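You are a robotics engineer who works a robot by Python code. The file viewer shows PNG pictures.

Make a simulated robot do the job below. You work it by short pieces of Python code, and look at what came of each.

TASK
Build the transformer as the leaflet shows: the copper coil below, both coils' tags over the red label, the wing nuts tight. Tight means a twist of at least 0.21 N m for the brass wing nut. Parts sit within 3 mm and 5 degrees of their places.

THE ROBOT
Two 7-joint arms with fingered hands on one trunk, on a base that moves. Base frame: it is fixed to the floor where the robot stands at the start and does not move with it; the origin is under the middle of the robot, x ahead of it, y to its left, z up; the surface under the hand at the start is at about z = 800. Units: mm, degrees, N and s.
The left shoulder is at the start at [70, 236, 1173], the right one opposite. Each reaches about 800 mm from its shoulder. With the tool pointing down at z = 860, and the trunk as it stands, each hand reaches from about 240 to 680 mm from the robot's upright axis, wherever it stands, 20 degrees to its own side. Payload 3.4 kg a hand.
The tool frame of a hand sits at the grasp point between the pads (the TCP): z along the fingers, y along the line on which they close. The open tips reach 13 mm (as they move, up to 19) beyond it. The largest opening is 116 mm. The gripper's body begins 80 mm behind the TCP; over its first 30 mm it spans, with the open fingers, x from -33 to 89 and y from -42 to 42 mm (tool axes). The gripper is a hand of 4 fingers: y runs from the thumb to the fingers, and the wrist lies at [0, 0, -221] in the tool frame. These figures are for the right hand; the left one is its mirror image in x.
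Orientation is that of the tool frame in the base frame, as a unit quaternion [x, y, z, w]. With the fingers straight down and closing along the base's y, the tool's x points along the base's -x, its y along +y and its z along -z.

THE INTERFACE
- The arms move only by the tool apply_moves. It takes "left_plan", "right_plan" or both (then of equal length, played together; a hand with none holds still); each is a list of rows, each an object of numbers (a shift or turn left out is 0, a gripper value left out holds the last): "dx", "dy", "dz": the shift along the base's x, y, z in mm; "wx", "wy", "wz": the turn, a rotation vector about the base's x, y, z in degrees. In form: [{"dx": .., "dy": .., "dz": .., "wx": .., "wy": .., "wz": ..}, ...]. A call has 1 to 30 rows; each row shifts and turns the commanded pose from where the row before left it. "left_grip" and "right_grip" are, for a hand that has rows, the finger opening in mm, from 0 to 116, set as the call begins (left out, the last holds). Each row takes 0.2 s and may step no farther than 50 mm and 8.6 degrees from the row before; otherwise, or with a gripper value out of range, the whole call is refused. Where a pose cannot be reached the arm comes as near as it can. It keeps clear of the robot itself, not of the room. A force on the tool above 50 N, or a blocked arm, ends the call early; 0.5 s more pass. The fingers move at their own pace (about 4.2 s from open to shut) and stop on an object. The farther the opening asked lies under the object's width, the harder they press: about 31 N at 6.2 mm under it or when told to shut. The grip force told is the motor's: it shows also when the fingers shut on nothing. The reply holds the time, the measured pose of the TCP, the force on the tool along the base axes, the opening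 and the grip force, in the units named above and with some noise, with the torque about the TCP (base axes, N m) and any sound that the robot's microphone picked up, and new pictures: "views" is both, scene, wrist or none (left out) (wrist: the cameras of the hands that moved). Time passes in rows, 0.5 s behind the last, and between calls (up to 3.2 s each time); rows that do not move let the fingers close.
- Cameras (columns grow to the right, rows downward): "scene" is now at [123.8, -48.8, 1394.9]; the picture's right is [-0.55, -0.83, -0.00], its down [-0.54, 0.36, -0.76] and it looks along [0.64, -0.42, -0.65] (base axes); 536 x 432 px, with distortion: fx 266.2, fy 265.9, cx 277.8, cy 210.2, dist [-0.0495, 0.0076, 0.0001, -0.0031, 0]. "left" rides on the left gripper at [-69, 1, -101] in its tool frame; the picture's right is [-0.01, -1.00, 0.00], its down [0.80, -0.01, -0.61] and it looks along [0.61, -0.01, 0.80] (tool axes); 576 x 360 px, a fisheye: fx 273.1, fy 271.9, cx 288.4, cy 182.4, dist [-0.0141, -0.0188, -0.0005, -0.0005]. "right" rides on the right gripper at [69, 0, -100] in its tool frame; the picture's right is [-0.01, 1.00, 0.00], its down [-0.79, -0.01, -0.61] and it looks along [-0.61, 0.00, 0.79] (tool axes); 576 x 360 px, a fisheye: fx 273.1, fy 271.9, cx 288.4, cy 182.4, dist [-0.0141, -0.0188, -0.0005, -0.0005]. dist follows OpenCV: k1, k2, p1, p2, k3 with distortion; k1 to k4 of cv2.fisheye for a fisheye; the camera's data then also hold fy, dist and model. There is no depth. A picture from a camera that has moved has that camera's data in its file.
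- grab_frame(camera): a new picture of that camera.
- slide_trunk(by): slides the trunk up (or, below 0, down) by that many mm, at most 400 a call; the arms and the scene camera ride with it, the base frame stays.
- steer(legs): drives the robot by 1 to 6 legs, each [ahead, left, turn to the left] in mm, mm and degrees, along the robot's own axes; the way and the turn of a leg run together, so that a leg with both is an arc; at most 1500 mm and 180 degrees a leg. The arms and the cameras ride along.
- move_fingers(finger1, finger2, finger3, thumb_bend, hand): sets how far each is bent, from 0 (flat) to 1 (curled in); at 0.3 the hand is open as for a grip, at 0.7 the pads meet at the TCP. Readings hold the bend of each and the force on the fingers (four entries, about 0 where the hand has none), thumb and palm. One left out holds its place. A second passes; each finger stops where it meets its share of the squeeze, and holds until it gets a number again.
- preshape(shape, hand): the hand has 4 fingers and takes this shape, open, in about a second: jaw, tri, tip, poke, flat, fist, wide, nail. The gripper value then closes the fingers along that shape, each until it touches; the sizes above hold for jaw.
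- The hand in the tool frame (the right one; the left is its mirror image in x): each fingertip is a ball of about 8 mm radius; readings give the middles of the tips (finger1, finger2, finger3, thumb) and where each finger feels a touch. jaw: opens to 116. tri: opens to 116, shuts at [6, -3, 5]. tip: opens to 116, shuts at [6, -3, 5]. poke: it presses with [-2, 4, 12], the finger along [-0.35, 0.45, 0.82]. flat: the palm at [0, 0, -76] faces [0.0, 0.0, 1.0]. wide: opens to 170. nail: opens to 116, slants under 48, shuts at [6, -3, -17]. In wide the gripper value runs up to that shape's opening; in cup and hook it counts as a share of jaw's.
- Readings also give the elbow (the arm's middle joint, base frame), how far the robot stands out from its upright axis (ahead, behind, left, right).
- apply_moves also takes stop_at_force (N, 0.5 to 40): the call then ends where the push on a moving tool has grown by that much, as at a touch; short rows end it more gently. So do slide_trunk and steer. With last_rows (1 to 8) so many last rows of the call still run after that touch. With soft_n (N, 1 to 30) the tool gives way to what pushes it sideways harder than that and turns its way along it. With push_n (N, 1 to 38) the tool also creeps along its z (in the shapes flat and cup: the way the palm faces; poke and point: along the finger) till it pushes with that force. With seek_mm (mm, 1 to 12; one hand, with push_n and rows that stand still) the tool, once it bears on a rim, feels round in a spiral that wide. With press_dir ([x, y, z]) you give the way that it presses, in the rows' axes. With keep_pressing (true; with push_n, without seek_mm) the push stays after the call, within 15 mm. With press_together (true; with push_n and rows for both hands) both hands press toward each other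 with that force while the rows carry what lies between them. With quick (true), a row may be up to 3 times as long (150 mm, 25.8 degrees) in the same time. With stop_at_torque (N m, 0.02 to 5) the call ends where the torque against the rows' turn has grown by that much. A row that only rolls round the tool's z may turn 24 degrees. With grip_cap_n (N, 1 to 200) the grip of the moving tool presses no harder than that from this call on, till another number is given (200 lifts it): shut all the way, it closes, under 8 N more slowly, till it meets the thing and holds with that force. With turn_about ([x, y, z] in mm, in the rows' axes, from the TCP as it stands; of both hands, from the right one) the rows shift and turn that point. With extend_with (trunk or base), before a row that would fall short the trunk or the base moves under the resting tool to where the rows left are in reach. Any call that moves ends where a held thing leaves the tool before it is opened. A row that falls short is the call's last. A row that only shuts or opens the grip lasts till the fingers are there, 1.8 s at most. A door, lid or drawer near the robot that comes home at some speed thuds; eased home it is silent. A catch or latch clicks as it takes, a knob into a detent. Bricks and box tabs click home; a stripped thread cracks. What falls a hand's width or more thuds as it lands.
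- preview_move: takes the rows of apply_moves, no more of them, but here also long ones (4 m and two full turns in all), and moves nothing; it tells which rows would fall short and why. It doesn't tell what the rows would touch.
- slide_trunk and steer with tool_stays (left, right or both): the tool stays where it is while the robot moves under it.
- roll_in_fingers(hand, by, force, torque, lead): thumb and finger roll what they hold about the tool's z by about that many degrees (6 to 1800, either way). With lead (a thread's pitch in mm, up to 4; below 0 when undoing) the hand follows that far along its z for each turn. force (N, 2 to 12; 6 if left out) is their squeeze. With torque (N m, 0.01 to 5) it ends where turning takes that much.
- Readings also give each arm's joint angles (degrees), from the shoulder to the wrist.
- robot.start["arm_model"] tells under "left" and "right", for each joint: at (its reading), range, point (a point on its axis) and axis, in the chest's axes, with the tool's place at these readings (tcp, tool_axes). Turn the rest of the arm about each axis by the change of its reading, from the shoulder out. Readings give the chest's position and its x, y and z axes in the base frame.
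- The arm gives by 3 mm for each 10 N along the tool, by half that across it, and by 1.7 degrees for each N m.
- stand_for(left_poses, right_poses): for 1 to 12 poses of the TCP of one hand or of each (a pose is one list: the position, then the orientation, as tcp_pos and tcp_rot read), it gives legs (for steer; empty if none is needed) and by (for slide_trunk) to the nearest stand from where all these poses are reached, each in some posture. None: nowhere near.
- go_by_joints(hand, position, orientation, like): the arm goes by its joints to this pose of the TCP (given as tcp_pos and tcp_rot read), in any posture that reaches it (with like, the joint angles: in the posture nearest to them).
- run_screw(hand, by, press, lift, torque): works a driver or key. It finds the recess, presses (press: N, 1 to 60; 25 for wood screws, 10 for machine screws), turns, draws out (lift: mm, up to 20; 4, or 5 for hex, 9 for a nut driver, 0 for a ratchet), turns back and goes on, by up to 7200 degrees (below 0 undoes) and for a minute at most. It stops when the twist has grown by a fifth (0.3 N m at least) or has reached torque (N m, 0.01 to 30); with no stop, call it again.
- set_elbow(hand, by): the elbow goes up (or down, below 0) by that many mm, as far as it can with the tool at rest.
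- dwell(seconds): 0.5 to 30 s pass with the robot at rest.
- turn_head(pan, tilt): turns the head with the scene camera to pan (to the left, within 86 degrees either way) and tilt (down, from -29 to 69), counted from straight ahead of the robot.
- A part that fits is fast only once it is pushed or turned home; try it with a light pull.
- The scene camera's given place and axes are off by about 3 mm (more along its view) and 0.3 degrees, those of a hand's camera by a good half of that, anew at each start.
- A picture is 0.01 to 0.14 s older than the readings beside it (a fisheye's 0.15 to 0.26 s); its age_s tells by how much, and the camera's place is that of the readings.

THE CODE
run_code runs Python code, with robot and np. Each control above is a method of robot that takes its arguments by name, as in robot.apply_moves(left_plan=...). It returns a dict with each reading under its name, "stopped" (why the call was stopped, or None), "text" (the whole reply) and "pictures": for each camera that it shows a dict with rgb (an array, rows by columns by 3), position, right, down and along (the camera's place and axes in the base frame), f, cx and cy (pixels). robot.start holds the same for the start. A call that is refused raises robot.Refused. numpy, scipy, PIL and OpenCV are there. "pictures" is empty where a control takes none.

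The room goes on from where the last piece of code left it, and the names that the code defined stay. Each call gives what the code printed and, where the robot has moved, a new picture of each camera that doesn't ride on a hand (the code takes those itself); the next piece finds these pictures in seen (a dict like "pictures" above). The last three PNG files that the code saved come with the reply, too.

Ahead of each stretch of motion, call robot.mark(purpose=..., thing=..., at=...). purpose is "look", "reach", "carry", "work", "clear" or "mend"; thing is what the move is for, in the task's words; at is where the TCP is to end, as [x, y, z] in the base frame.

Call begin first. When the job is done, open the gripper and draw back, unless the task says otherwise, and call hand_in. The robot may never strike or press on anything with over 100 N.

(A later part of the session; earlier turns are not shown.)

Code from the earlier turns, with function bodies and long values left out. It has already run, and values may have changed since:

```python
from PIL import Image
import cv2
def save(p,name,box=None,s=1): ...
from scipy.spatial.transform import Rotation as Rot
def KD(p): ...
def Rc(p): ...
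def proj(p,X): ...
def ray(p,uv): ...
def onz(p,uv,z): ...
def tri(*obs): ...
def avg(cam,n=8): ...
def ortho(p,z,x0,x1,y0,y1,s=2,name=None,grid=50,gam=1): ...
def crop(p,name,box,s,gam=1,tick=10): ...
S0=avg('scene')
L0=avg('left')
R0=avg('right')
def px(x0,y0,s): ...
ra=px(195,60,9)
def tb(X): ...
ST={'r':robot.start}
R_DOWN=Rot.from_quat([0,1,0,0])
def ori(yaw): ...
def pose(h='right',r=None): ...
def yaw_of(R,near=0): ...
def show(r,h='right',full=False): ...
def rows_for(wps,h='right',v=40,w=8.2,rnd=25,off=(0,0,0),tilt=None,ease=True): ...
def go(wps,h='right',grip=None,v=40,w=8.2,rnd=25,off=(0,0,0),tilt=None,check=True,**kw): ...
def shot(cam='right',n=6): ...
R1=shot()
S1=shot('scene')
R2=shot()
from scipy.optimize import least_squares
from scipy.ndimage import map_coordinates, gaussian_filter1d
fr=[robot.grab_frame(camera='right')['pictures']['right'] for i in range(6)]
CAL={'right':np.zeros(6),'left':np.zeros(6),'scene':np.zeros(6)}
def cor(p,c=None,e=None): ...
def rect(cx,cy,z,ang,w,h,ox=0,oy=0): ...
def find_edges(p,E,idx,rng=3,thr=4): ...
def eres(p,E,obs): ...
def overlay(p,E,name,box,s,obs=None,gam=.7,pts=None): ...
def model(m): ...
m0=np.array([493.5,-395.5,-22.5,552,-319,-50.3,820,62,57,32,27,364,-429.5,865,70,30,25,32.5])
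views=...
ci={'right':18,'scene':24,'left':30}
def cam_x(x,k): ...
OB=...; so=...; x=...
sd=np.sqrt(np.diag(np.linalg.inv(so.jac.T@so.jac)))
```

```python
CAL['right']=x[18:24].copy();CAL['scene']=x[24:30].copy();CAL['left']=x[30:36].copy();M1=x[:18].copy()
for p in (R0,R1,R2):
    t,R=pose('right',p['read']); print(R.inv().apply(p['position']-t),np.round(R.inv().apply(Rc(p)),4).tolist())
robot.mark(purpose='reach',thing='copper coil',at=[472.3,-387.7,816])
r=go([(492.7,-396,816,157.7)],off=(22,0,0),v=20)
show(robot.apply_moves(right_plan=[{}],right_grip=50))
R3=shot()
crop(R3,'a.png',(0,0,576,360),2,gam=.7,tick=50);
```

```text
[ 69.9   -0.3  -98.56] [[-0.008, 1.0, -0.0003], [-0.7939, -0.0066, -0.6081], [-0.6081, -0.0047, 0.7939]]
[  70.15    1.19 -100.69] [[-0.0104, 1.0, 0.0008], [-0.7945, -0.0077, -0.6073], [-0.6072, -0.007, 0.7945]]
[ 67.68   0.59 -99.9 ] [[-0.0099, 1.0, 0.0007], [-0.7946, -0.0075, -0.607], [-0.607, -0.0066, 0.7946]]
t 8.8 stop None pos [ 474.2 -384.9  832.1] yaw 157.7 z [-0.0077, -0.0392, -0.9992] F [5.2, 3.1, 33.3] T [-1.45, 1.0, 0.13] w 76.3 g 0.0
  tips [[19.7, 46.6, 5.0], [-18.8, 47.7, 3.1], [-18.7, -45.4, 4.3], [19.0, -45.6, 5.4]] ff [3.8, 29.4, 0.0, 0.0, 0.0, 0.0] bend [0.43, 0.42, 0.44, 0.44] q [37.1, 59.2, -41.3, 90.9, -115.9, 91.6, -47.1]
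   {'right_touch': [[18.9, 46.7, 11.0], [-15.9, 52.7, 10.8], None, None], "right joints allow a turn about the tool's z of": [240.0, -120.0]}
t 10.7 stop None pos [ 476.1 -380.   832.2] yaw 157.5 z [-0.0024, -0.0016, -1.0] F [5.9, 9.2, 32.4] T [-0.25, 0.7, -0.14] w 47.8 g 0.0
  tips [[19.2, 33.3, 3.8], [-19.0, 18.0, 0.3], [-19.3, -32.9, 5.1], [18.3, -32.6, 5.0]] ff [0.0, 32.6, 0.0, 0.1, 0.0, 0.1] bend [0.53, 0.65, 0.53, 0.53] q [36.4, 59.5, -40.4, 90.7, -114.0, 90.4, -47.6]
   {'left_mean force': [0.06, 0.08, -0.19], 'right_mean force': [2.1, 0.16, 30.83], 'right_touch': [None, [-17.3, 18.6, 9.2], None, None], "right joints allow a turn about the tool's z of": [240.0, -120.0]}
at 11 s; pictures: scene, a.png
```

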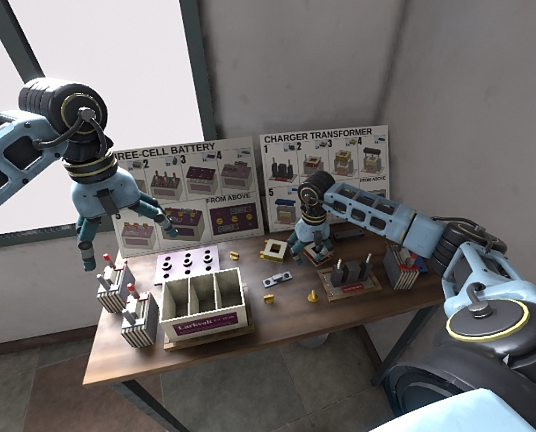

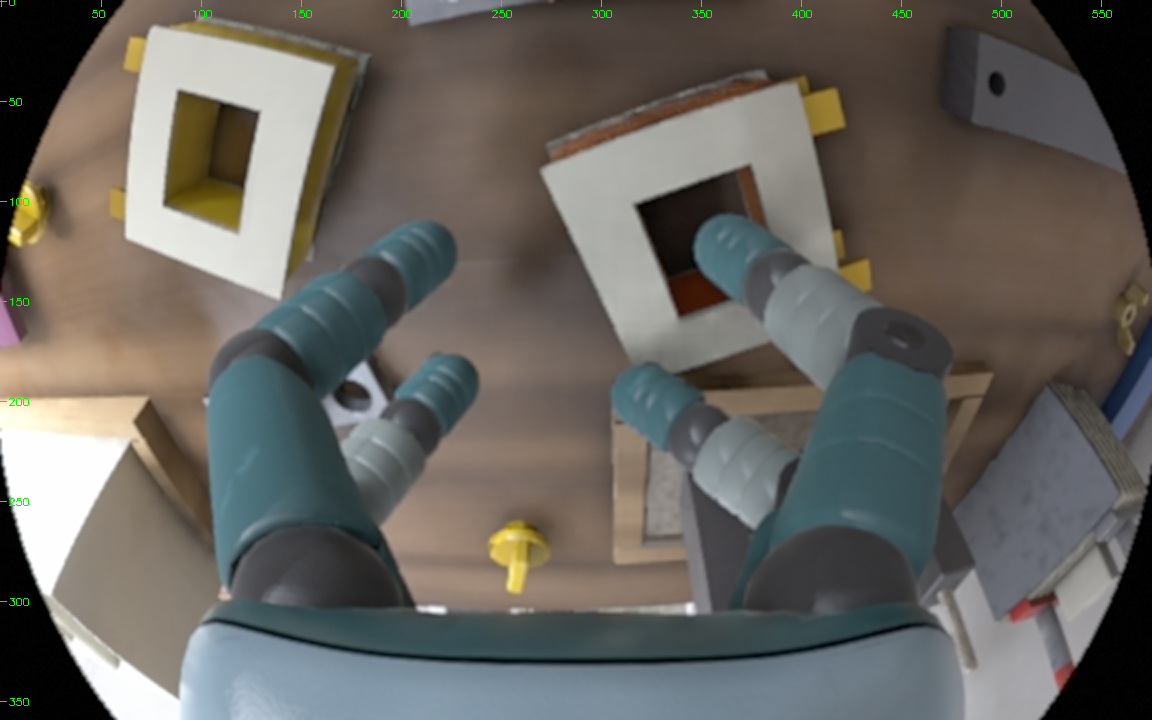

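```python
S3=shot('scene')
print(ST['r']['text'])
a=ortho(cor(R3),820.3,410,610,-480,-270,5,'a.png',grid=20,gam=.8)
crop(S3,'b.png',(240,200,400,310),7,gam=.7);
```

```text
clock: 10.7
left_tcp_pos: [514.2, -0.2, 1072.5]
left_tcp_rot: [-0.002, 1.0, -0.001, 0.0]
left_force: [0.0, -0.1, -0.3]
left_mean force: [0.06, 0.08, -0.19]
left_torque: [0.01, -0.01, 0.01]
left_gripper_width: 115.7
left_grasp_force: 0.1
left_shape: jaw
left_bend: [0.3, 0.3, 0.3, 0.3]
left_finger forces: [0.1, 0.0, 0.0, 0.1, 0.1, 0.0]
left_fingertips: [[-18.8, 66.1, 4.8], [18.9, 66.2, 4.4], [18.7, -66.6, 5.3], [-19.3, -66.1, 5.6]]
left_joint angles: [97.6, 5.3, -77.6, 64.1, -88.8, 105.1, -30.2]
left_elbow: [341.8, 234.0, 1217.1]
right_tcp_pos: [476.1, -380.0, 832.2]
right_tcp_rot: [0.981, -0.195, -0.001, 0.001]
right_force: [5.9, 9.2, 32.4]
right_mean force: [2.1, 0.16, 30.83]
right_torque: [-0.25, 0.7, -0.14]
right_gripper_width: 47.8
right_grasp_force: 0.0
right_shape: tip
right_bend: [0.53, 0.65, 0.53, 0.53]
right_finger forces: [0.0, 32.6, 0.0, 0.1, 0.0, 0.1]
right_fingertips: [[19.2, 33.3, 3.8], [-19.0, 18.0, 0.3], [-19.3, -32.9, 5.1], [18.3, -32.6, 5.0]]
right_touch: [-, [-17.3, 18.6, 9.2], -, -]
right_joint angles: [36.4, 59.5, -40.4, 90.7, -114.0, 90.4, -47.6]
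right_elbow: [179.4, -462.0, 1059.9]
right joints allow a turn about the tool's z of: [240.0, -120.0]
trunk travel left (down, up): [-680.0, 260.0]
robot x, y, heading: [-1.0, -2.0, -0.1]
stands out: [610.0, 263.0, 308.0, 530.0]
chest position: [0.6, 4.3, 1173.7]
chest axes: [[1.0, 0.0009, -0.0006], [-0.0009, 1.0, -0.0037], [0.0006, 0.0037, 1.0]]
head pan, tilt: [-33.4, 40.0]
at 11 s; pictures: a.png, b.png
```

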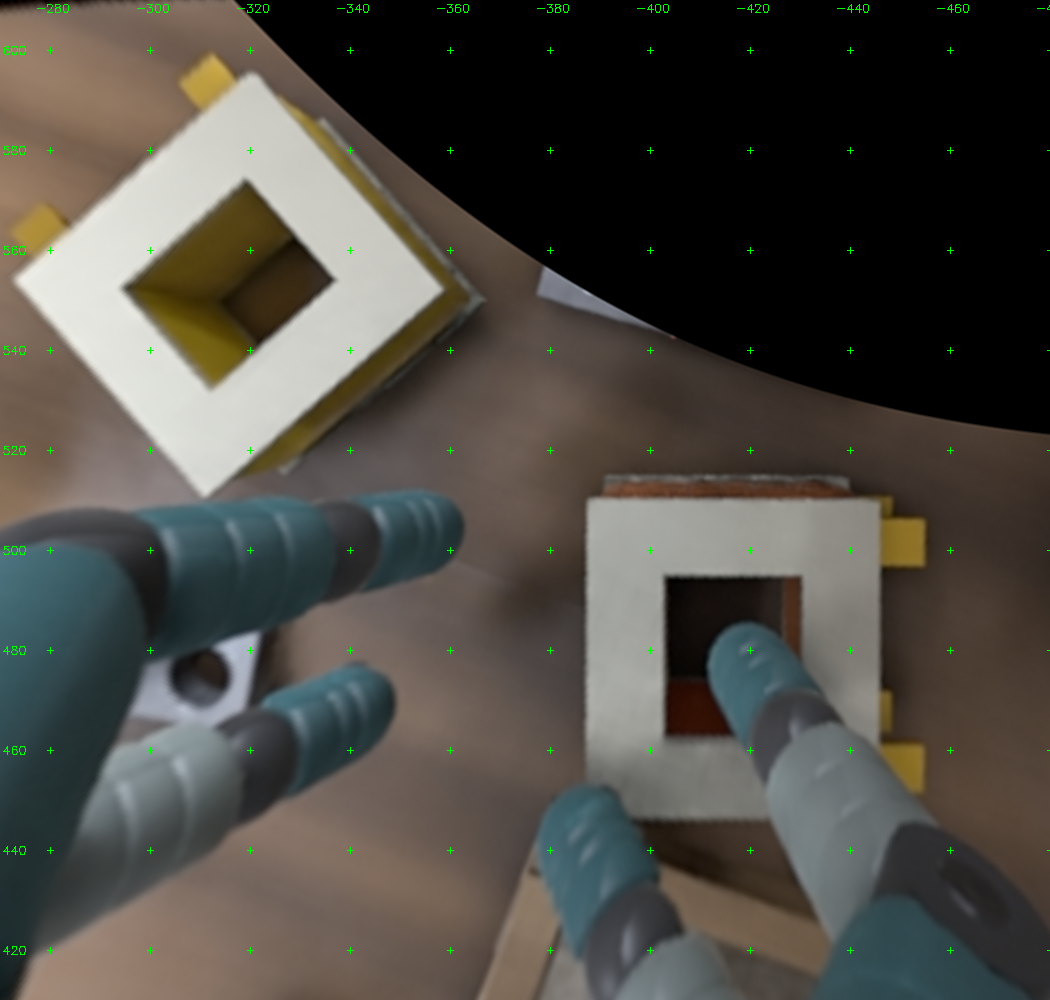

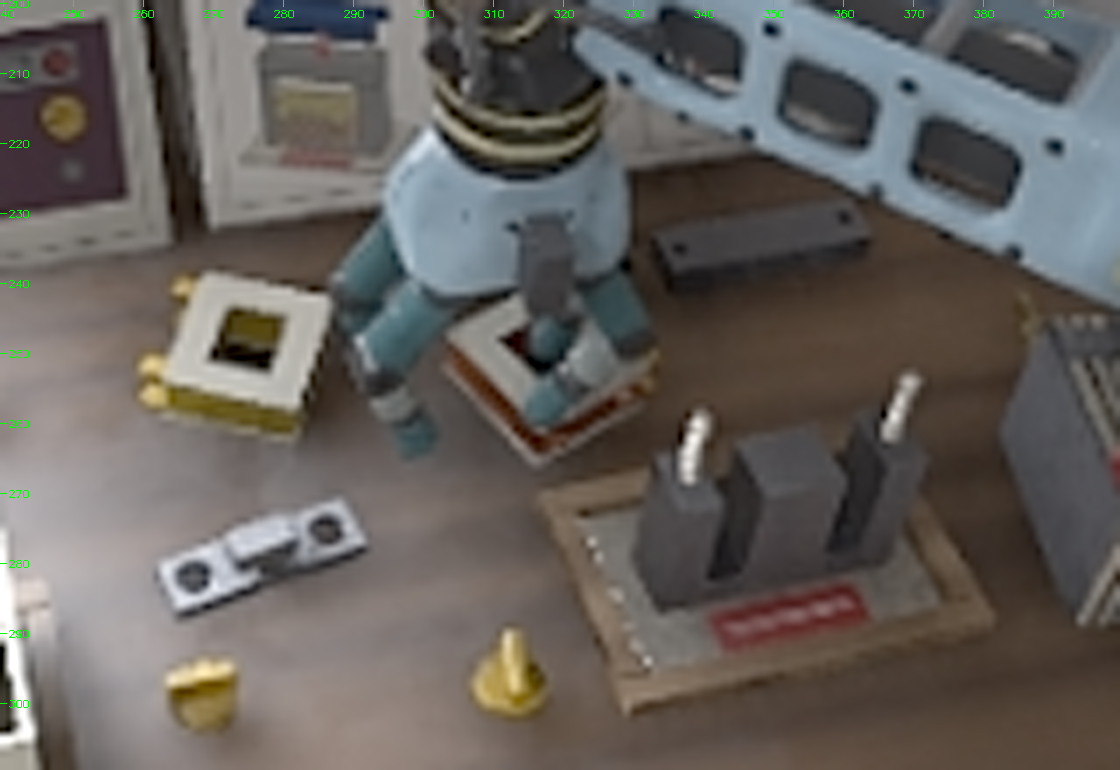

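```python
h2=px(0,0,2)
print(tri((cor(R1),px(140,0,6)(590,632)),(cor(R2),h2(586,326)),(cor(R0),ra(912,853))))
print(tri((cor(R3),h2(615,562)),(cor(R2),h2(595,492)),(cor(R1),px(140,0,6)(1118,664)),(cor(R0),ra(1113,372))))
t,R=pose('right',R3['read']); print(R.inv().apply(R3['position']-t))
print(onz(cor(R3),h2(992,374),810))
```

```text
(array([ 432.54, -376.41,  804.67]), [array([0.2, 0.1]), array([-0.4, -0.1]), array([-0.3,  0.1])])
(array([ 341.34, -342.99,  804.31]), [array([ 1.8, -0.3]), array([-0.4,  0. ]), array([-0.3,  0.3]), array([ 0.5, -0.1])])
[ 67.84   1.09 -99.6 ]
[ 386.99 -510.12  810.  ]
at 11 s; pictures: none, as the robot has not moved
```

```python
robot.mark(purpose='mend',thing='copper coil',at=[456.5,-416.7,852])
rows=[dict(dz=16),dict(dz=14),dict(dz=6,dx=-3,dy=-5,wz=4),dict(dx=-5.4,dy=-10,wz=7.5),dict(dx=-5,dy=-9.5,wz=7.3),dict(dx=-2.4,dy=-4.5,wz=3.5)]
show(robot.apply_moves(right_plan=rows,right_grip=76))
R4=shot()
t,R=pose('right',R4['read']); print(R.inv().apply(R4['position']-t))
crop(R4,'a.png',(0,0,576,360),2,gam=.7,tick=50)
a=ortho(cor(R4),821,410,610,-480,-270,5,'b.png',grid=20,gam=.8)
```

```text
t 12.5 stop None pos [ 455.  -416.1  854.1] yaw 179.9 z [0.006, 0.002, -1.0] F [-0.3, -0.1, -0.2] T [-0.03, -0.03, -0.01] w 76.2 g 0.1
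  tips [[19.6, 45.5, 5.2], [-19.1, 45.9, 3.2], [-18.2, -46.0, 4.8], [18.3, -46.5, 4.6]] ff [0.0, 0.1, 0.0, 0.1, 0.1, 0.0] bend [0.44, 0.44, 0.44, 0.44] q [34.7, 68.4, -39.1, 95.1, -107.8, 88.6, -71.5]
   {"right joints allow a turn about the tool's z of": [260.0, -100.0]}
[ 70.     0.76 -99.78]
at 12 s; pictures: scene, a.png, b.png
```

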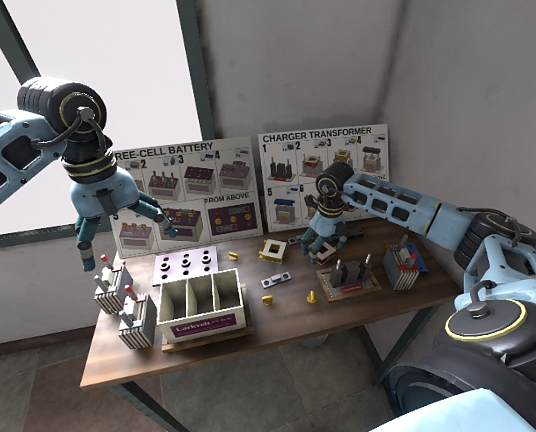

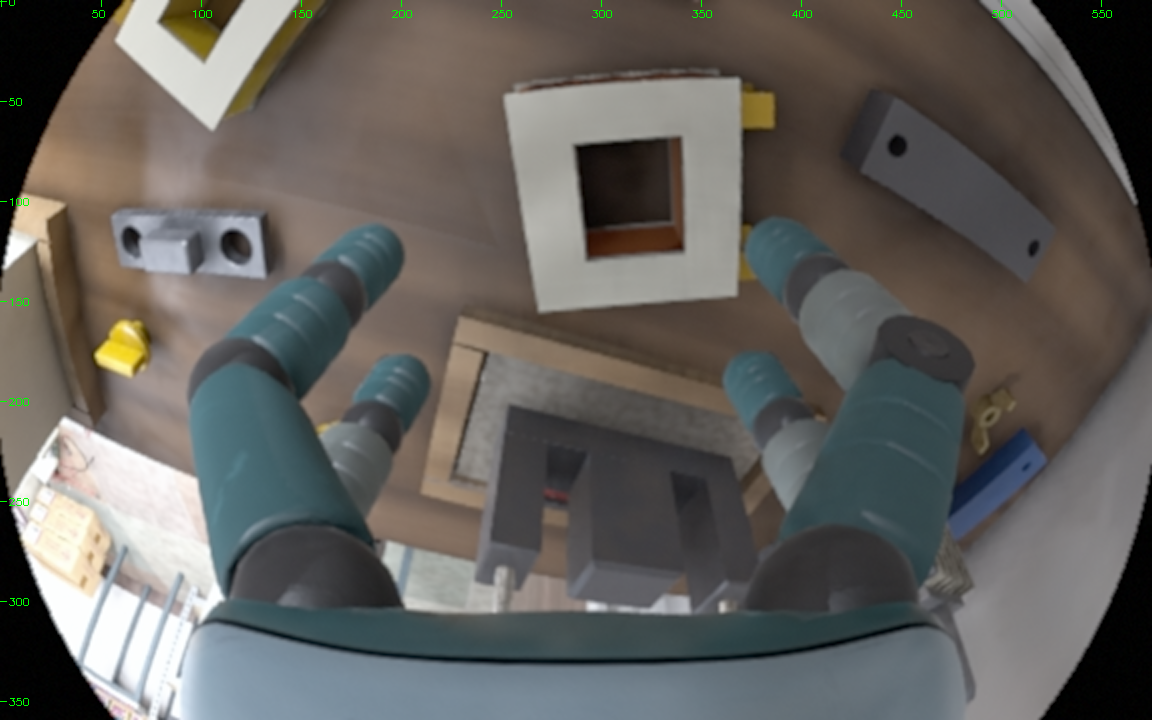

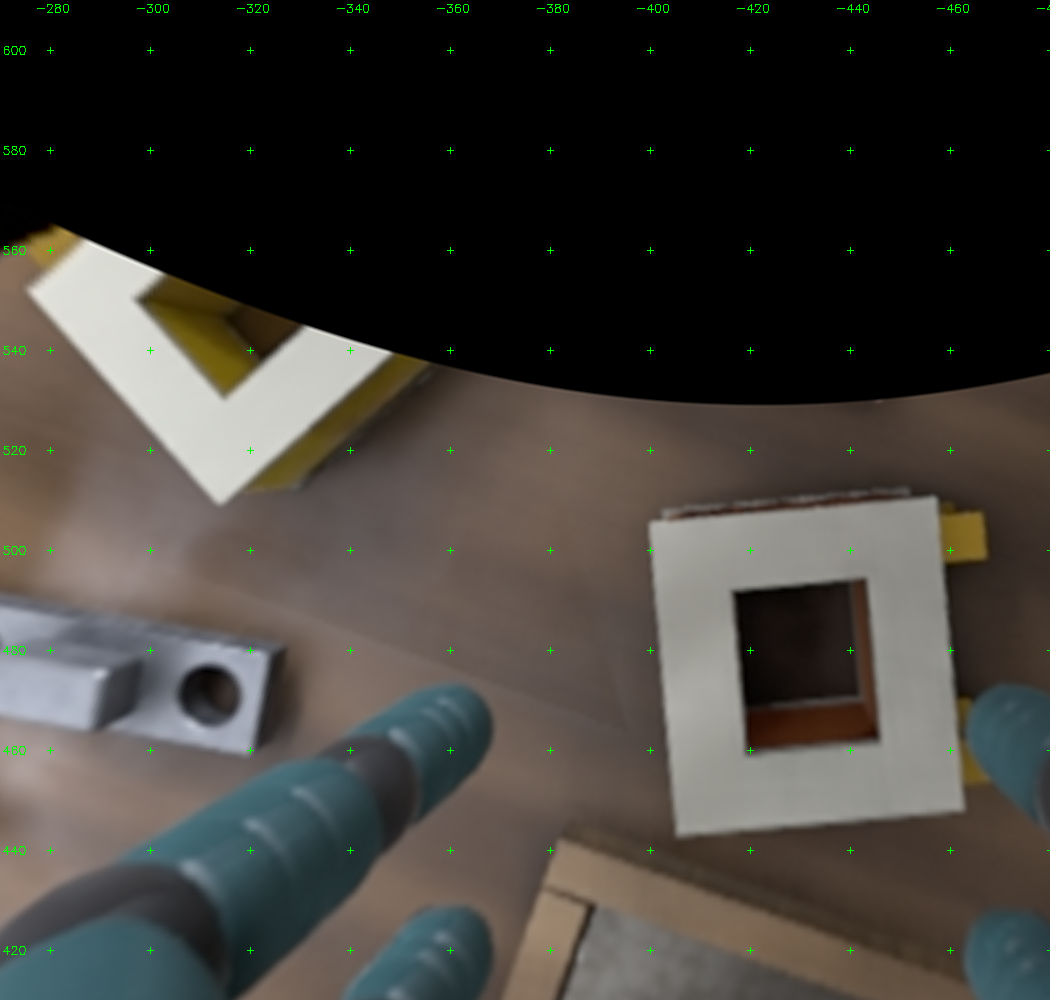

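```python
MNT={'right':[],'left':[]}
def addmount(p,h):
    r=p['read'];t=np.array(r[h+'_tcp_pos']);R=Rot.from_quat(r[h+'_tcp_rot'])
    MNT[h].append((R.inv().apply(p['position']-t),R.inv()*Rot.from_matrix(Rc(p).T)))
for p in (R0,R1,R2,R3,R4): addmount(p,'right')
addmount(L0,'left')
def mount(h):
    nom=np.array([69,0,-100.]) if h=='right' else np.array([-69,1,-101.]); n=len(MNT[h])
    t=np.mean([m[0] for m in MNT[h]],0); t=nom+np.clip((t-nom)*n/(n+8),-.5,.5)
    return t,Rot.concatenate([m[1] for m in MNT[h]]).mean()
def tcp_of(p,h='right'):
    t,Rm=mount(h); R=Rot.from_matrix(Rc(p).T)*Rm.inv(); return p['position']-R.apply(t),R
def pose(h='right',r=None):
    if r is not None: return np.array(r[h+'_tcp_pos'],float),Rot.from_quat(r[h+'_tcp_rot'])
    return tcp_of(robot.grab_frame(camera=h)['pictures'][h],h)
def shot(cam='right',n=6):
    p=avg(cam,n); p['cam']=cam; p['read']=ST['r']
    if cam!='scene': addmount(p,cam)
    return p
def fit(fn,x0,views,prior=None,rngs=(4,2,1.5),thr=4):
    x=np.array(x0,float)
    for rng in rngs:
        OB=[find_edges(cor(p),fn(x),idx,rng,thr) for p,idx in views]
        def f(x):
            E=fn(x); r=[eres(cor(p),E,o)/.3 for (p,_),o in zip(views,OB)]
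            if prior is not None: r.append((x-x0)/prior)
            return np.concatenate(r)
        so=least_squares(f,x,loss='soft_l1');x=so.x
    print('fit',x,'sd',np.sqrt(np.diag(np.linalg.pinv(so.jac.T@so.jac))),'res',[(len(o),round(float(np.median(abs(eres(cor(p),fn(x),o)))),2)) for (p,_),o in zip(views,OB)])
    return x,OB
def coil(x): return rect(*x[:4],62.7,57.7)+rect(*x[:4],32.3,26.9)
c4,_=fit(coil,[477,-431,821,4.9],[(R4,range(8))])
fit(coil,[551,-317.7,821,-48.6],[(R3,range(8))]);fit(coil,[551,-317.7,821,-48.6],[(R2,range(8))]);
print(pose()[0])
robot.mark(purpose='reach',thing='copper coil',at=[455,-433,817.5])
r=go([(c4[0],c4[1],842,180+c4[3]),(c4[0],c4[1],817.5,180+c4[3])],off=(22,0,0),v=10,rnd=6,stop_at_force=5)
R5=shot()
crop(R5,'a.png',(0,0,576,360),2,gam=.7,tick=50);print(pose()[0])
```

```text
fit [ 477.05 -431.17  821.62    5.03] sd [0.05 0.03 0.12 0.1 ] res [(96, 0.11)]
fit [ 552.96 -316.81  821.79  -48.74] sd [0.04 0.08 0.1  0.11] res [(96, 0.1)]
fit [ 550.98 -317.72  820.14  -48.43] sd [0.04 0.11 0.16 0.12] res [(96, 0.1)]
[ 456.13 -416.33  853.89]
t 15.1 stop stopped in row 6 (right hand): the force on the tool changed by as much as was asked; the commanded pose now lies on the row's line, as far along as the tool got pos [ 454.2  -433.06  821.04] yaw 184.9 z [-0.0009, 0.0059, -1.0] F [-0.2, 0.3, 0.4] T [0.03, 0.03, 0.02] w 76.2 g 0.0
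  tips [[19.6, 45.5, 5.2], [-19.1, 45.9, 3.2], [-18.2, -46.0, 4.8], [18.3, -46.5, 4.6]] ff [0.0, 0.0, 0.6, 0.0, 0.0, 0.1] bend [0.44, 0.44, 0.44, 0.44] q [32.9, 67.4, -40.8, 89.9, -108.6, 84.3, -80.3]
   {'right_touch': [None, None, [-22.3, -51.2, 12.8], None], "right joints allow a turn about the tool's z of": [280.0, -90.0], 'stopped in row 6 (right hand)': "the force on the tool changed by as much as was asked; the commanded pose now lies on the row's line, as far along as the tool got"}
[ 454.26 -433.02  820.97]
at 15 s; pictures: scene, a.png
```

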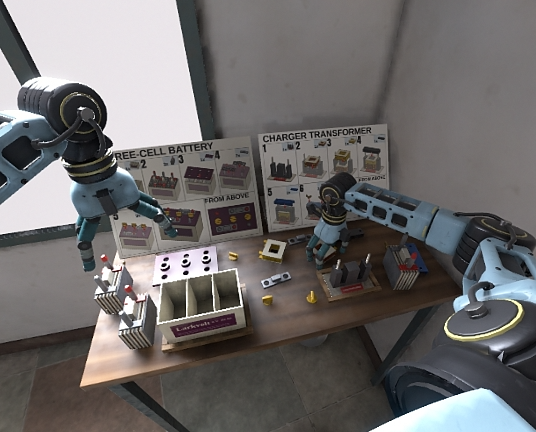

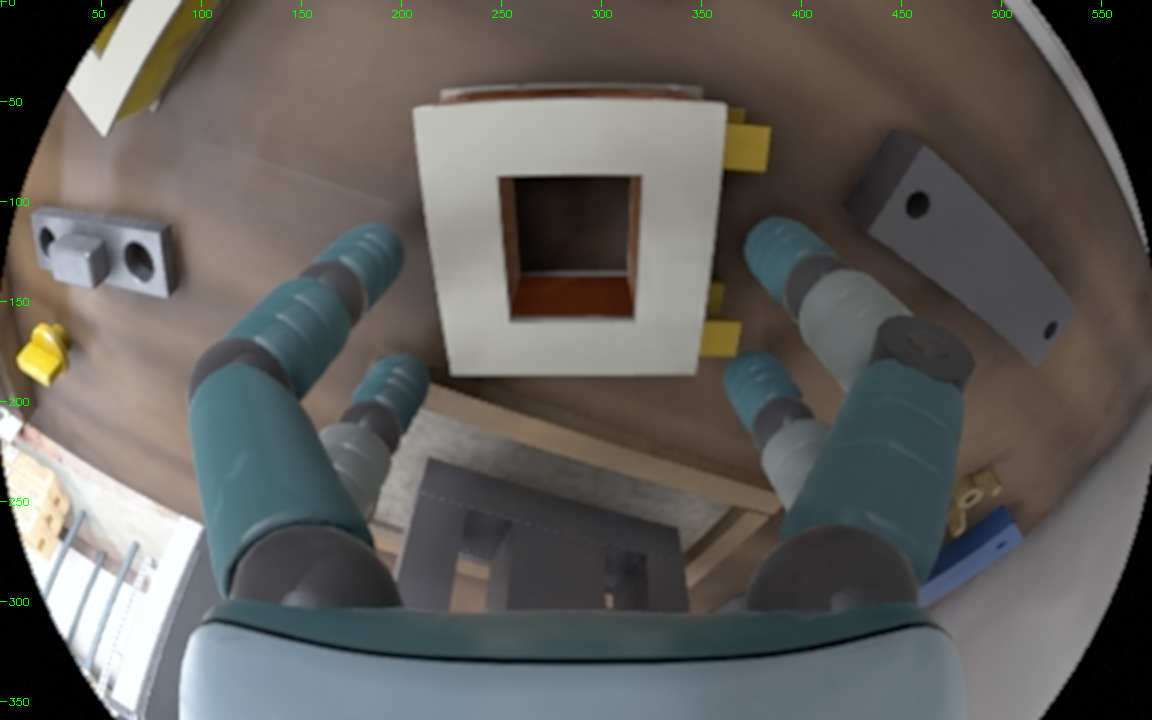

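```python
c5,_=fit(coil,c4,[(R5,range(8))])
show(robot.apply_moves(right_plan=[dict(dz=-1,dx=.5),dict(dz=-2),{},{},{},{},{}],right_grip=49))
R6=shot()
c6,_=fit(coil,c5,[(R6,[1,3,4,5,6,7,(0,.05,.3),(2,.7,.95)])])
crop(R6,'a.png',(0,0,576,360),2,gam=.7,tick=50);print(pose()[0])
```

```text
fit [ 476.02 -430.56  822.81    4.62] sd [0.05 0.02 0.08 0.09] res [(96, 0.3)]
t 17.0 stop None pos [ 454.91 -433.36  817.17] yaw 184.9 z [0.0004, 0.0047, -1.0] F [-0.4, 0.8, 1.0] T [0.03, 0.02, -0.02] w 50.8 g 17.1
  tips [[19.5, 34.8, 5.0], [-19.4, 30.4, 4.2], [-19.0, -31.1, 4.4], [18.5, -34.7, 4.7]] ff [3.4, 0.0, 0.0, 0.0, 3.5, 0.0] bend [0.52, 0.55, 0.54, 0.51] q [32.7, 67.2, -41.0, 89.7, -109.0, 83.9, -80.4]
   {'left_mean force': [0.14, -0.3, 0.07], 'right_mean force': [-0.11, 0.42, 0.5], 'right_touch': [[19.3, 28.9, 4.7], None, None, [18.3, -28.6, 4.1]], "right joints allow a turn about the tool's z of": [280.0, -90.0]}
fit [ 476.48 -431.57  821.16    4.82] sd [0.04 0.03 0.07 0.09] res [(96, 0.21)]
[ 454.94 -433.34  817.26]
at 17 s; pictures: scene, a.png
```

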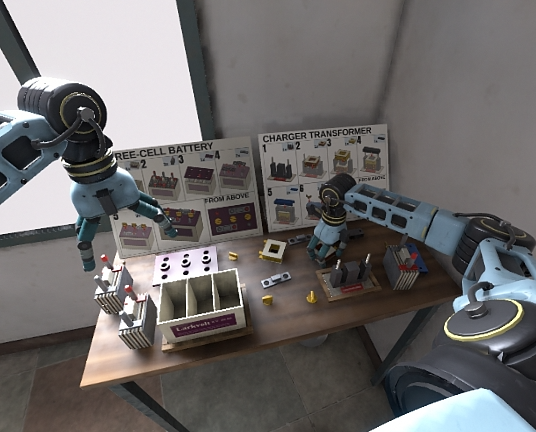

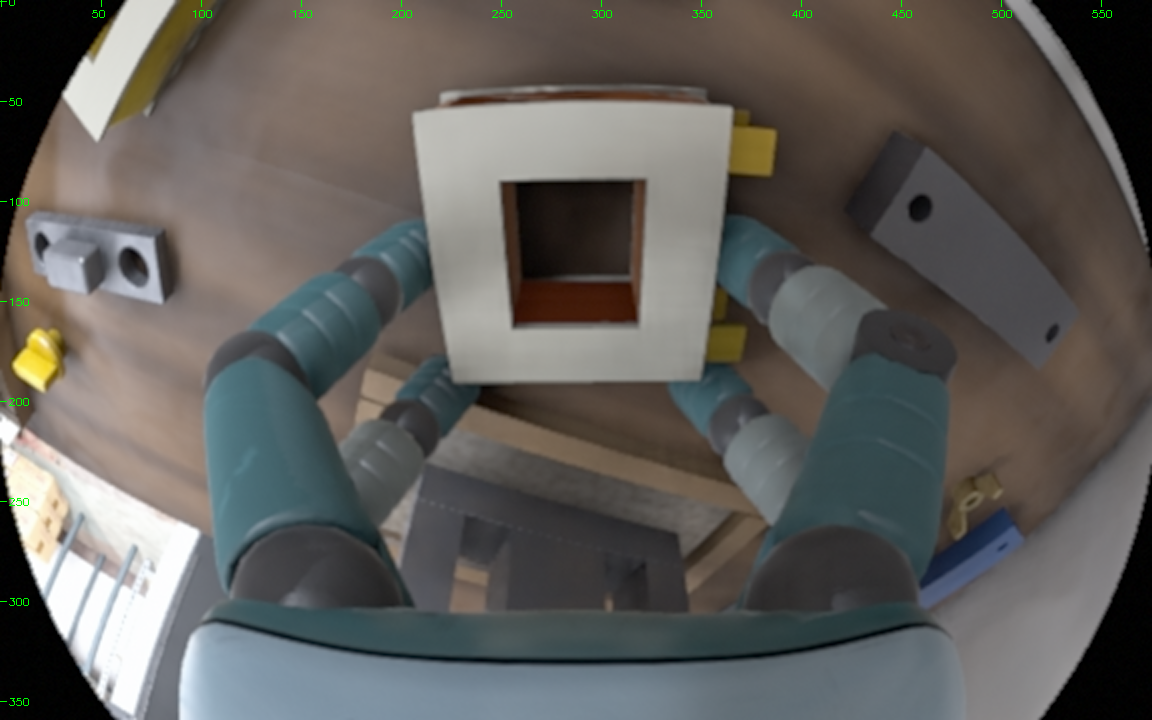

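```python
t6,Rr6=tcp_of(R6); print('coil in tool',Rr6.inv().apply(c6[:3]-t6))
robot.mark(purpose='carry',thing='copper coil',at=[369.5,-409,838])
show(robot.apply_moves(right_plan=[{}],right_grip=42))
r=go([(476.6,-431.5,875,185),(455,-431,935,160),(362,-429.7,932,70)],off=(21.7,0,0),v=35)
R7=shot()
crop(R7,'a.png',(0,0,576,360),2,gam=.7,tick=50);
```

```text
coil in tool [21.62  0.05 -3.89]
t 17.9 stop None pos [ 455.11 -433.5   817.08] yaw 184.9 z [-0.0002, 0.0037, -1.0] F [0.8, -0.6, 0.3] T [0.02, 0.01, -0.02] w 45.5 g 9.9
  tips [[19.1, 34.2, 4.1], [-18.7, 18.8, 1.7], [-19.2, -18.7, 2.3], [18.5, -33.9, 4.5]] ff [6.9, 0.0, 0.0, 0.0, 6.1, 0.0] bend [0.52, 0.64, 0.63, 0.52] q [32.8, 67.2, -41.0, 89.7, -109.0, 84.0, -80.3]
   {'left_mean force': [-0.01, 0.1, -0.13], 'right_mean force': [-0.23, 0.69, 0.19], 'right_touch': [[19.4, 27.9, 4.4], None, None, [19.6, -27.6, 3.3]], "right joints allow a turn about the tool's z of": [280.0, -90.0]}
t 21.9 stop None pos [ 370.31 -409.22  932.09] yaw 70.1 z [-0.0048, 0.0049, -1.0] F [-0.8, 0.6, -2.1] T [0.05, -0.03, 0.01] w 44.6 g 6.3
  tips [[19.3, 35.3, 4.8], [-19.5, 20.4, 3.2], [-18.9, -20.7, 2.9], [18.7, -32.7, 5.2]] ff [6.8, 0.1, 0.1, 0.0, 6.9, 0.0] bend [0.51, 0.63, 0.62, 0.53] q [28.8, 96.4, -35.0, 118.7, -87.8, 81.9, 45.1]
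   {'right_touch': [[19.7, 29.7, 4.8], None, None, [19.6, -27.1, 5.4]], "right joints allow a turn about the tool's z of": [120.0, -210.0]}
at 22 s; pictures: scene, a.png
```

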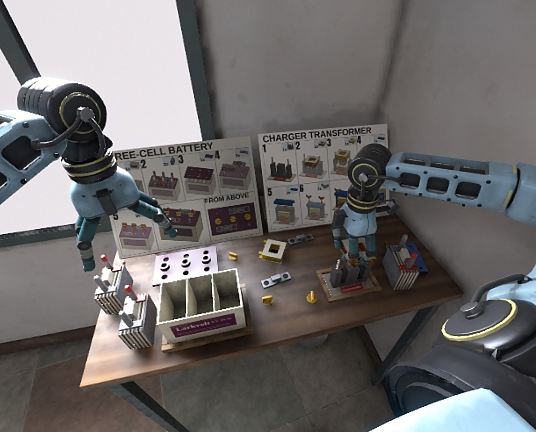

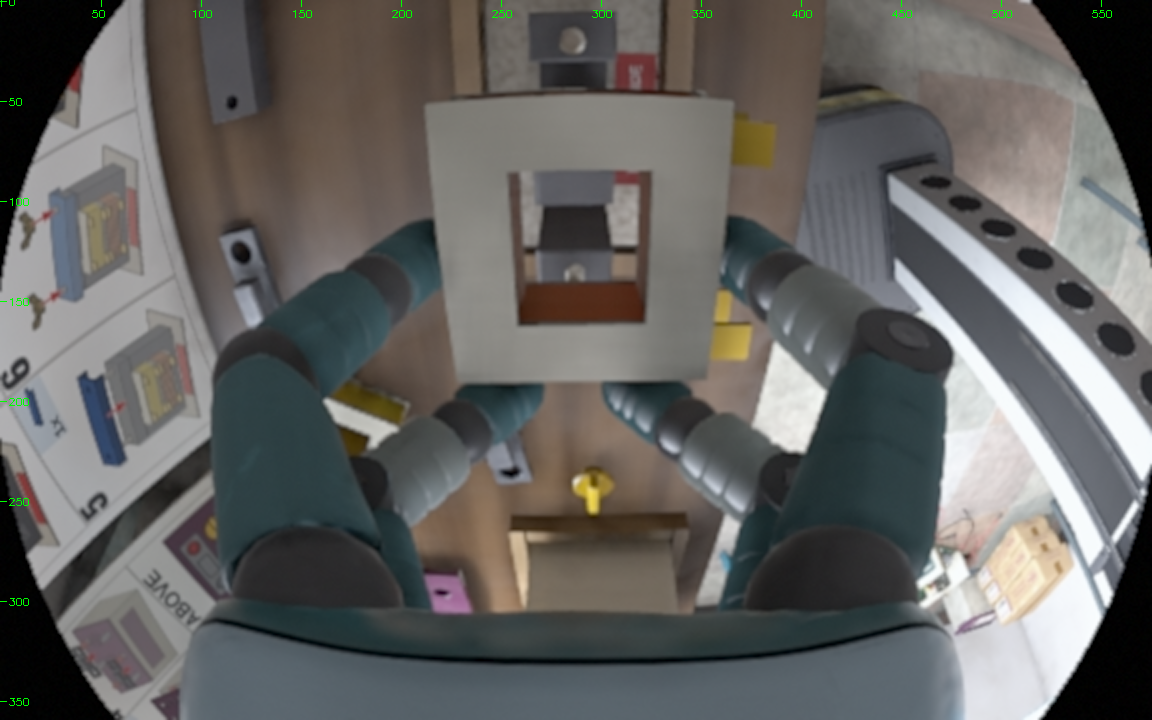

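```python
def toolcam(p,h='right'):
    """picture with its pose in a hand-fixed frame U: z up, x = -tool x, y = tool y (i.e. hand at yaw 0, at origin)"""
    t,Rm=mount(h); q=dict(p); q['position']=R_DOWN.apply(t); M=(R_DOWN*Rm).as_matrix().T
    q['right'],q['down'],q['along']=M; return q
def xf(E,x):
    R=Rot.from_rotvec(x[3:6],degrees=True); return [(R.apply(a)+x[:3],R.apply(b)+x[:3]) for a,b in E]
def coil6(x):
    W,H,w,h,T=x[6:11]
    return xf(rect(0,0,0,0,W,H)+rect(0,0,0,0,w,h)+rect(0,0,-T,0,w,h)+rect(0,0,-T,0,W,H),x)
x0=np.array([-21.6,0,3.9,0,0,0,62.7,57.7,32.3,26.9,23]);pr=np.array([5,5,5,5,5,5,.3,.01,.3,.3,2])
for p in (R5,R6,R7):
    xx=x0.copy(); xx[2]=.5 if p is R5 else 3.5;xx[1]=1 if p is R7 else 0
    k7,ob=fit(coil6,xx,[(toolcam(p),[1,3,4,5,6,7,0,2,11,(8,.1,.6),(10,.4,.9)])],pr)
overlay(cor(toolcam(R7)),coil6(k7),'a.png',(190,0,410,210),5,ob[0])
def core(x): return rect(*x[:4],x[4],x[5])+rect(*x[:4],x[7],x[5],x[6]+x[7]/2)+rect(*x[:4],x[7],x[5],-x[6]-x[7]/2)
co0=np.array([362,-429.7,867.8,70,30.9,25.6,31.8,15.4]);cpr=np.array([3,3,3,2,.5,.3,.5,.5])
co,ob=fit(core,co0,[(R7,[(0,.05,.4),(2,.6,.95),3,5,(4,.4,.9),(6,.1,.6),8,9,10,11])],cpr)
overlay(cor(R7),core(co),'b.png',(220,0,360,160),7,ob[0]);
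```

```text
fit [-21.96  -0.56   1.56   0.37  -1.14  -0.28  62.22  57.7   32.13  27.11  23.86] sd [0.08 0.03 0.11 0.1  0.33 0.08 0.18 0.01 0.17 0.06 0.21] res [(132, 0.12)]
fit [-21.42   0.08   3.71   0.19   0.09  -0.12  62.9   57.7   33.13  27.01  22.3 ] sd [0.06 0.03 0.1  0.12 0.25 0.08 0.15 0.01 0.11 0.06 0.38] res [(131, 0.19)]
fit [-22.18   1.41   2.09  -0.02  -4.51  -0.11  62.9   57.7   33.42  27.43  22.98] sd [0.06 0.03 0.11 0.14 0.27 0.08 0.13 0.01 0.1  0.06 0.24] res [(130, 0.19)]
fit [ 362.69 -429.56  866.22   69.68   30.25   25.51   31.95   16.05] sd [0.15 0.39 1.46 0.07 0.31 0.22 0.28 0.17] res [(85, 0.12)]
at 22 s; pictures: a.png, b.png
```

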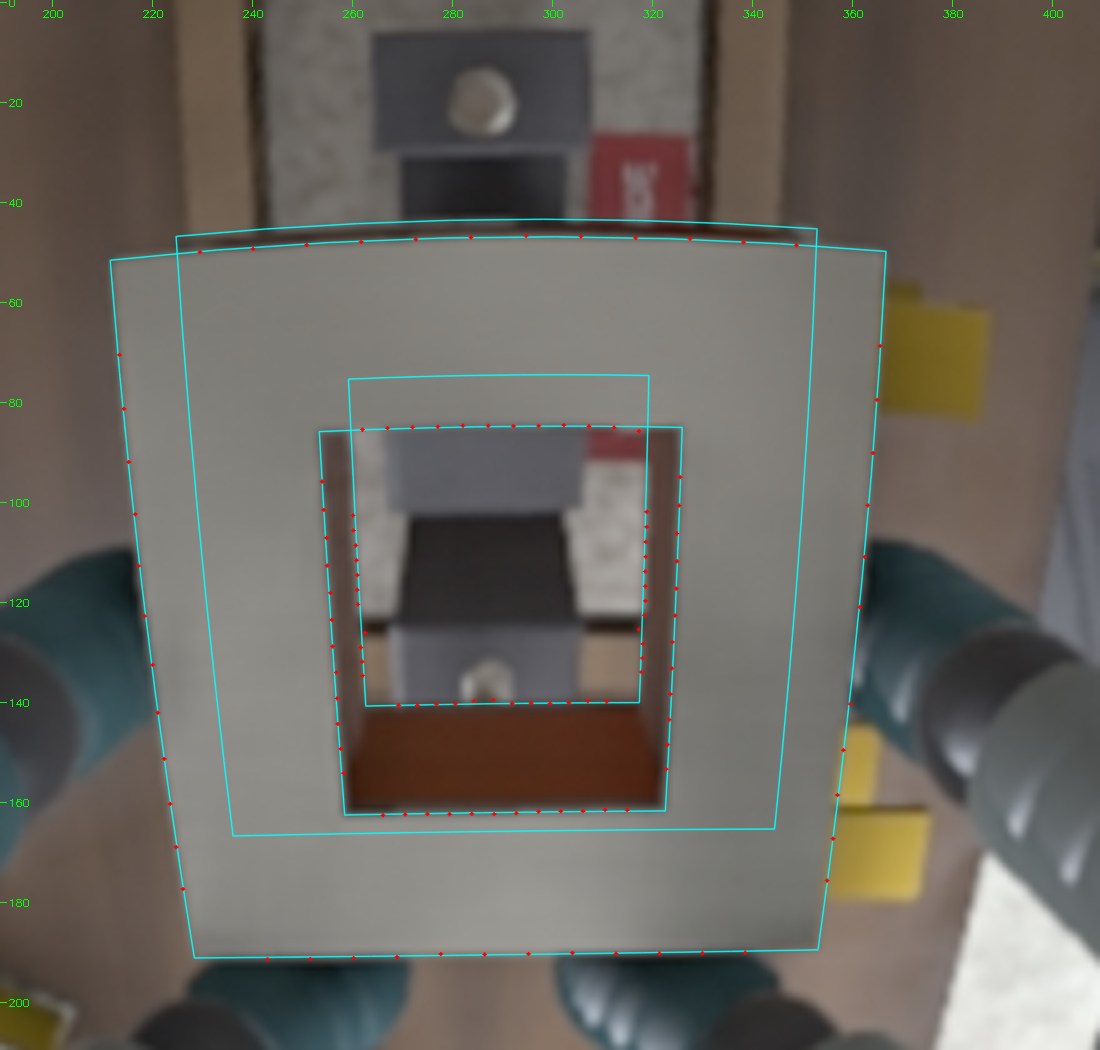

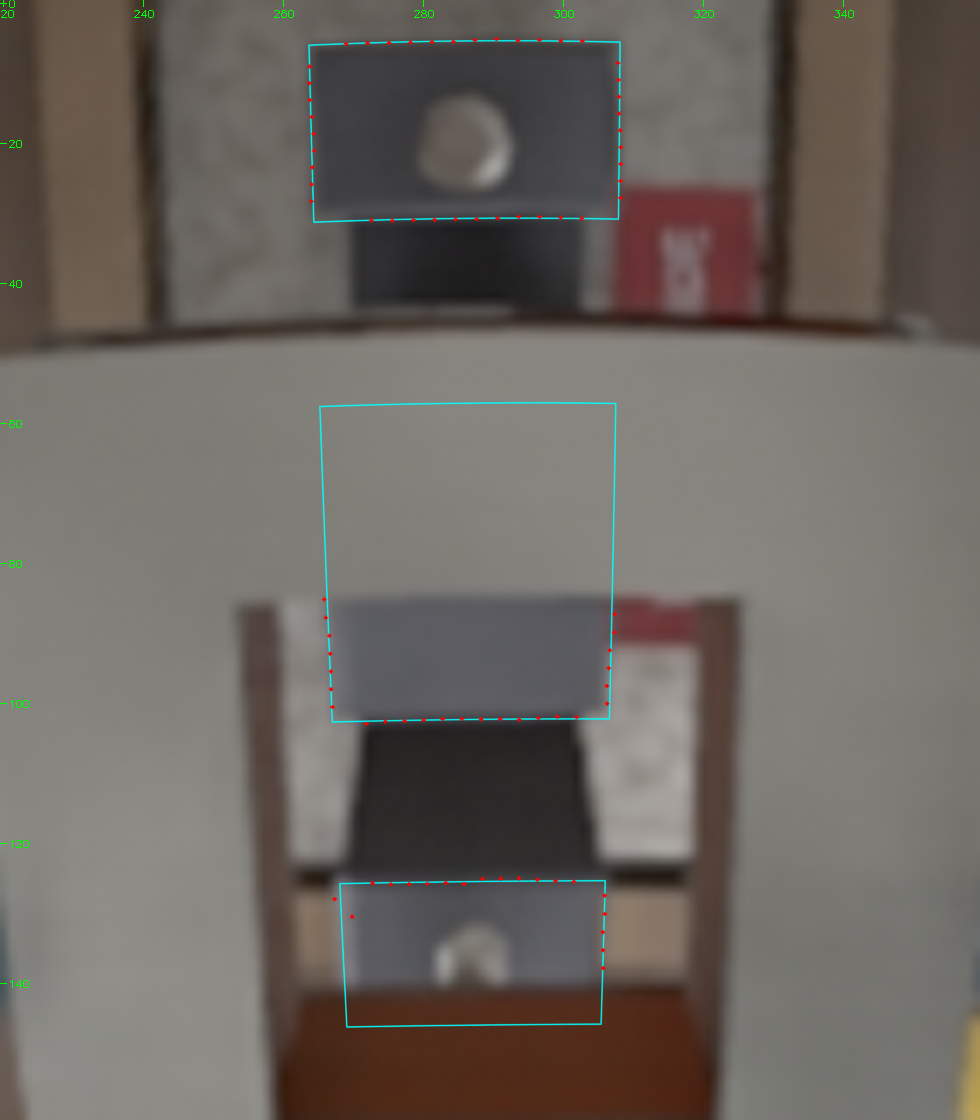

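```python
def U2T(v): return R_DOWN.inv().apply(v)
def held(k,depth):
    return U2T(k[:3]+Rot.from_rotvec(k[3:6],degrees=True).apply([0,0,-depth]))
def tilt_for(k,yaw,f=1): return Rot.from_euler('z',yaw,degrees=True).apply([-k[3]*f,-k[4]*f,0])
r=go([(362.5,-429.6,873,69.9)],off=held(k7,23),tilt=tilt_for(k7,70),v=14,stop_at_force=None) if False else go([(362.5,-429.6,873,69.9)],off=held(k7,23),tilt=tilt_for(k7,70),v=14)
R8=shot()
k8,ob=fit(coil6,k7,[(toolcam(R8),[1,3,4,5,6,7,0,2,11,(8,.1,.6),(10,.4,.9)])],pr)
overlay(cor(R8),core(co),'b.png',(190,0,410,260),5);
t,R=tcp_of(R8);print(t+R.apply(held(k8,23)))
```

```text
t 23.4 stop None pos [ 370.53 -407.45  892.56] yaw 70.1 z [-0.0307, -0.0778, -0.9965] F [0.2, 0.0, -3.0] T [0.04, 0.02, -0.02] w 42.0 g 12.4
  tips [[18.8, 34.7, 5.0], [-19.9, 13.8, 0.8], [-18.4, -13.8, 1.2], [19.0, -32.5, 5.7]] ff [15.0, 0.0, 0.1, 0.0, 15.0, 0.0] bend [0.52, 0.68, 0.67, 0.53] q [25.7, 89.4, -36.3, 118.3, -98.8, 84.5, 49.4]
   {'right_touch': [[18.5, 29.8, 4.3], None, None, [18.9, -26.9, 5.3]], "right joints allow a turn about the tool's z of": [120.0, -220.0]}
fit [-22.42   1.13   1.9    1.88  -6.87   0.2   62.45  57.7   32.91  27.08  25.19] sd [0.08 0.03 0.12 0.16 0.32 0.09 0.15 0.01 0.11 0.07 0.35] res [(126, 0.19)]
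[ 361.49 -426.88  873.36]
at 23 s; pictures: scene, b.png
```

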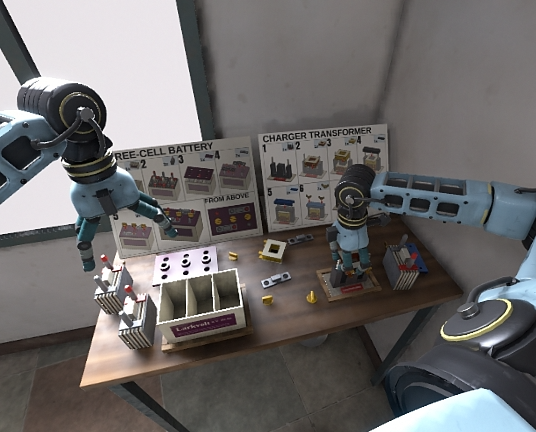

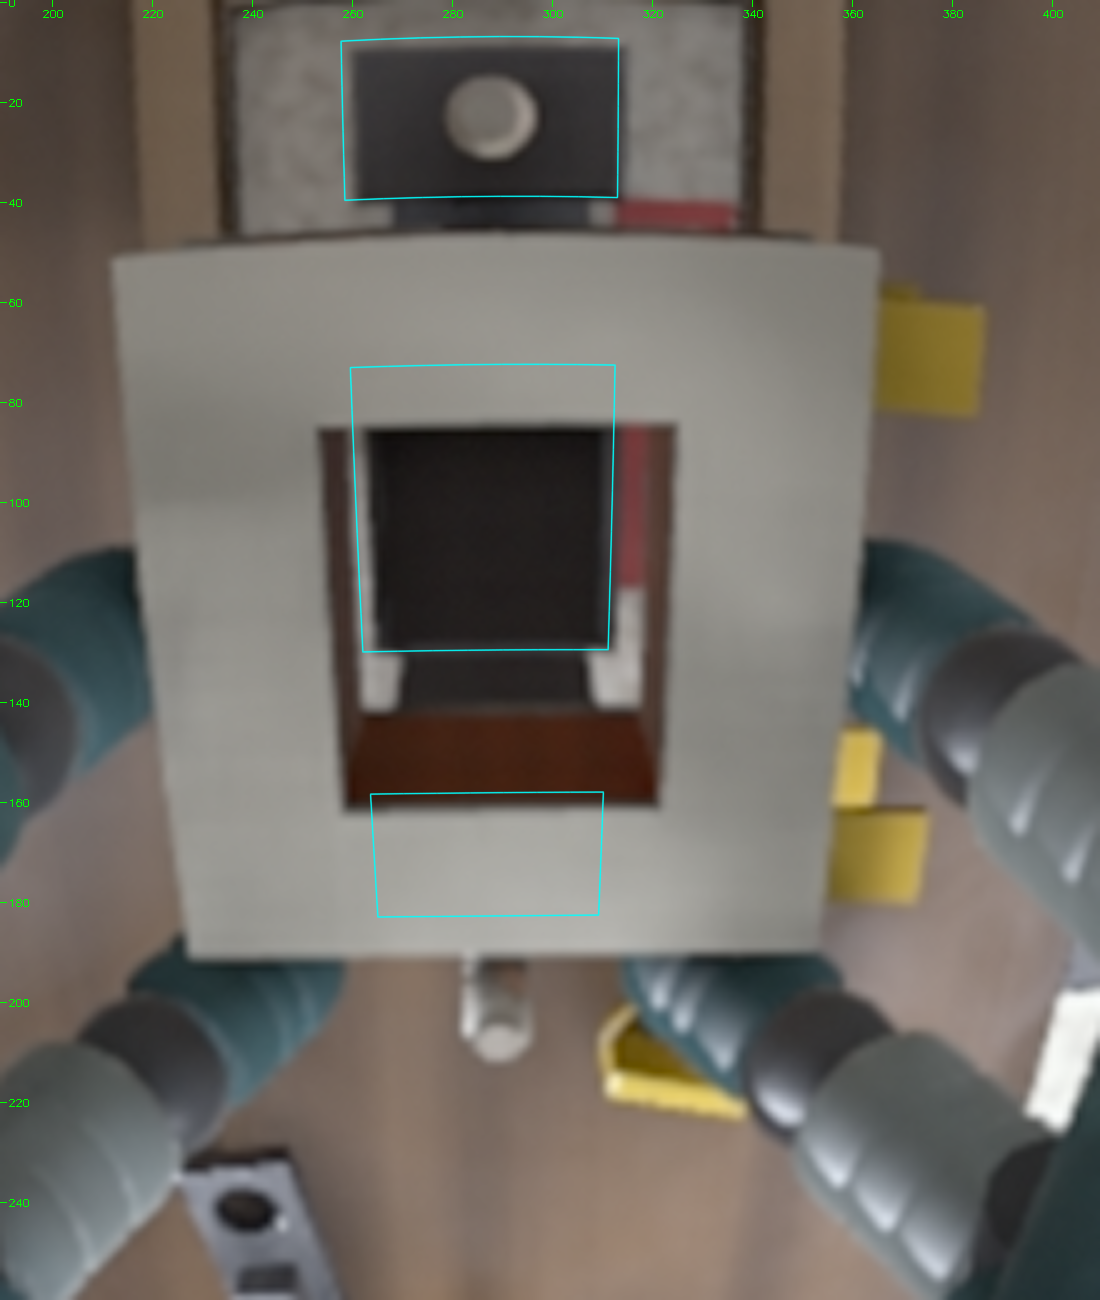

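```python
R8=shot()
pr2=np.array([5,5,5,5,5,5,.02,.01,.1,.1,.02])
for p in (R5,R6,R7,R8):
    xx=np.array([-22,1 if p in (R7,R8) else 0,2.5,0,-3,0,62.7,57.7,33.1,27.15,23]) if False else np.array([-22,0.5,2.5,0,-3,0,62.7,57.7,33.1,27.15,23])
    k8,ob=fit(coil6,xx,[(toolcam(p),[1,3,4,5,6,7,0,2,11])],pr2)
overlay(cor(toolcam(R8)),coil6(k8),'a.png',(190,0,410,240),5,ob[0])
co8,ob=fit(core,np.array([362.5,-429.6,866.5,69.9,30.3,25.2,32,15.8]),[(R8,[(0,.1,.7),(2,.3,.9),8,9,10,11])],np.array([3,3,.5,1,.1,.2,.1,.2]))
overlay(cor(R8),core(co8),'b.png',(190,0,410,240),5,ob[0],gam=.5);
t,R=tcp_of(R8);print(t,t+R.apply(held(k8,23)),tb(t+R.apply(held(k8,23))-co8[:3]))
```

```text
fit [-21.85  -0.52   1.52   0.67  -0.04  -0.23  62.7   57.7   32.48  27.16  23.01] sd [0.04 0.03 0.09 0.28 0.16 0.09 0.02 0.01 0.1  0.05 0.02] res [(108, 0.15)]
fit [-21.57   0.14   3.87   0.27   0.27   0.    62.71  57.7   32.93  27.12  23.01] sd [0.04 0.03 0.1  0.25 0.16 0.09 0.02 0.01 0.09 0.05 0.02] res [(107, 0.11)]
fit [-22.28   1.49   2.22  -0.21  -4.71  -0.12  62.7   57.7   33.29  27.25  23.  ] sd [0.04 0.03 0.09 0.29 0.14 0.09 0.02 0.01 0.08 0.06 0.02] res [(107, 0.11)]
fit [-22.35   1.27   1.9    0.25  -5.75  -0.06  62.71  57.7   33.06  27.2   23.  ] sd [0.04 0.03 0.09 0.28 0.17 0.09 0.02 0.01 0.06 0.05 0.02] res [(103, 0.1)]
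fit [ 361.92 -428.56  866.42   69.94   30.3    25.19   32.     15.69] sd [0.05 0.12 0.45 0.07 0.1  0.1  0.1  0.09] res [(65, 0.12)]
[ 370.6  -407.46  892.55] [ 361.88 -427.42  873.33] [-0.43  1.05  6.91]
at 23 s; pictures: a.png, b.png
```

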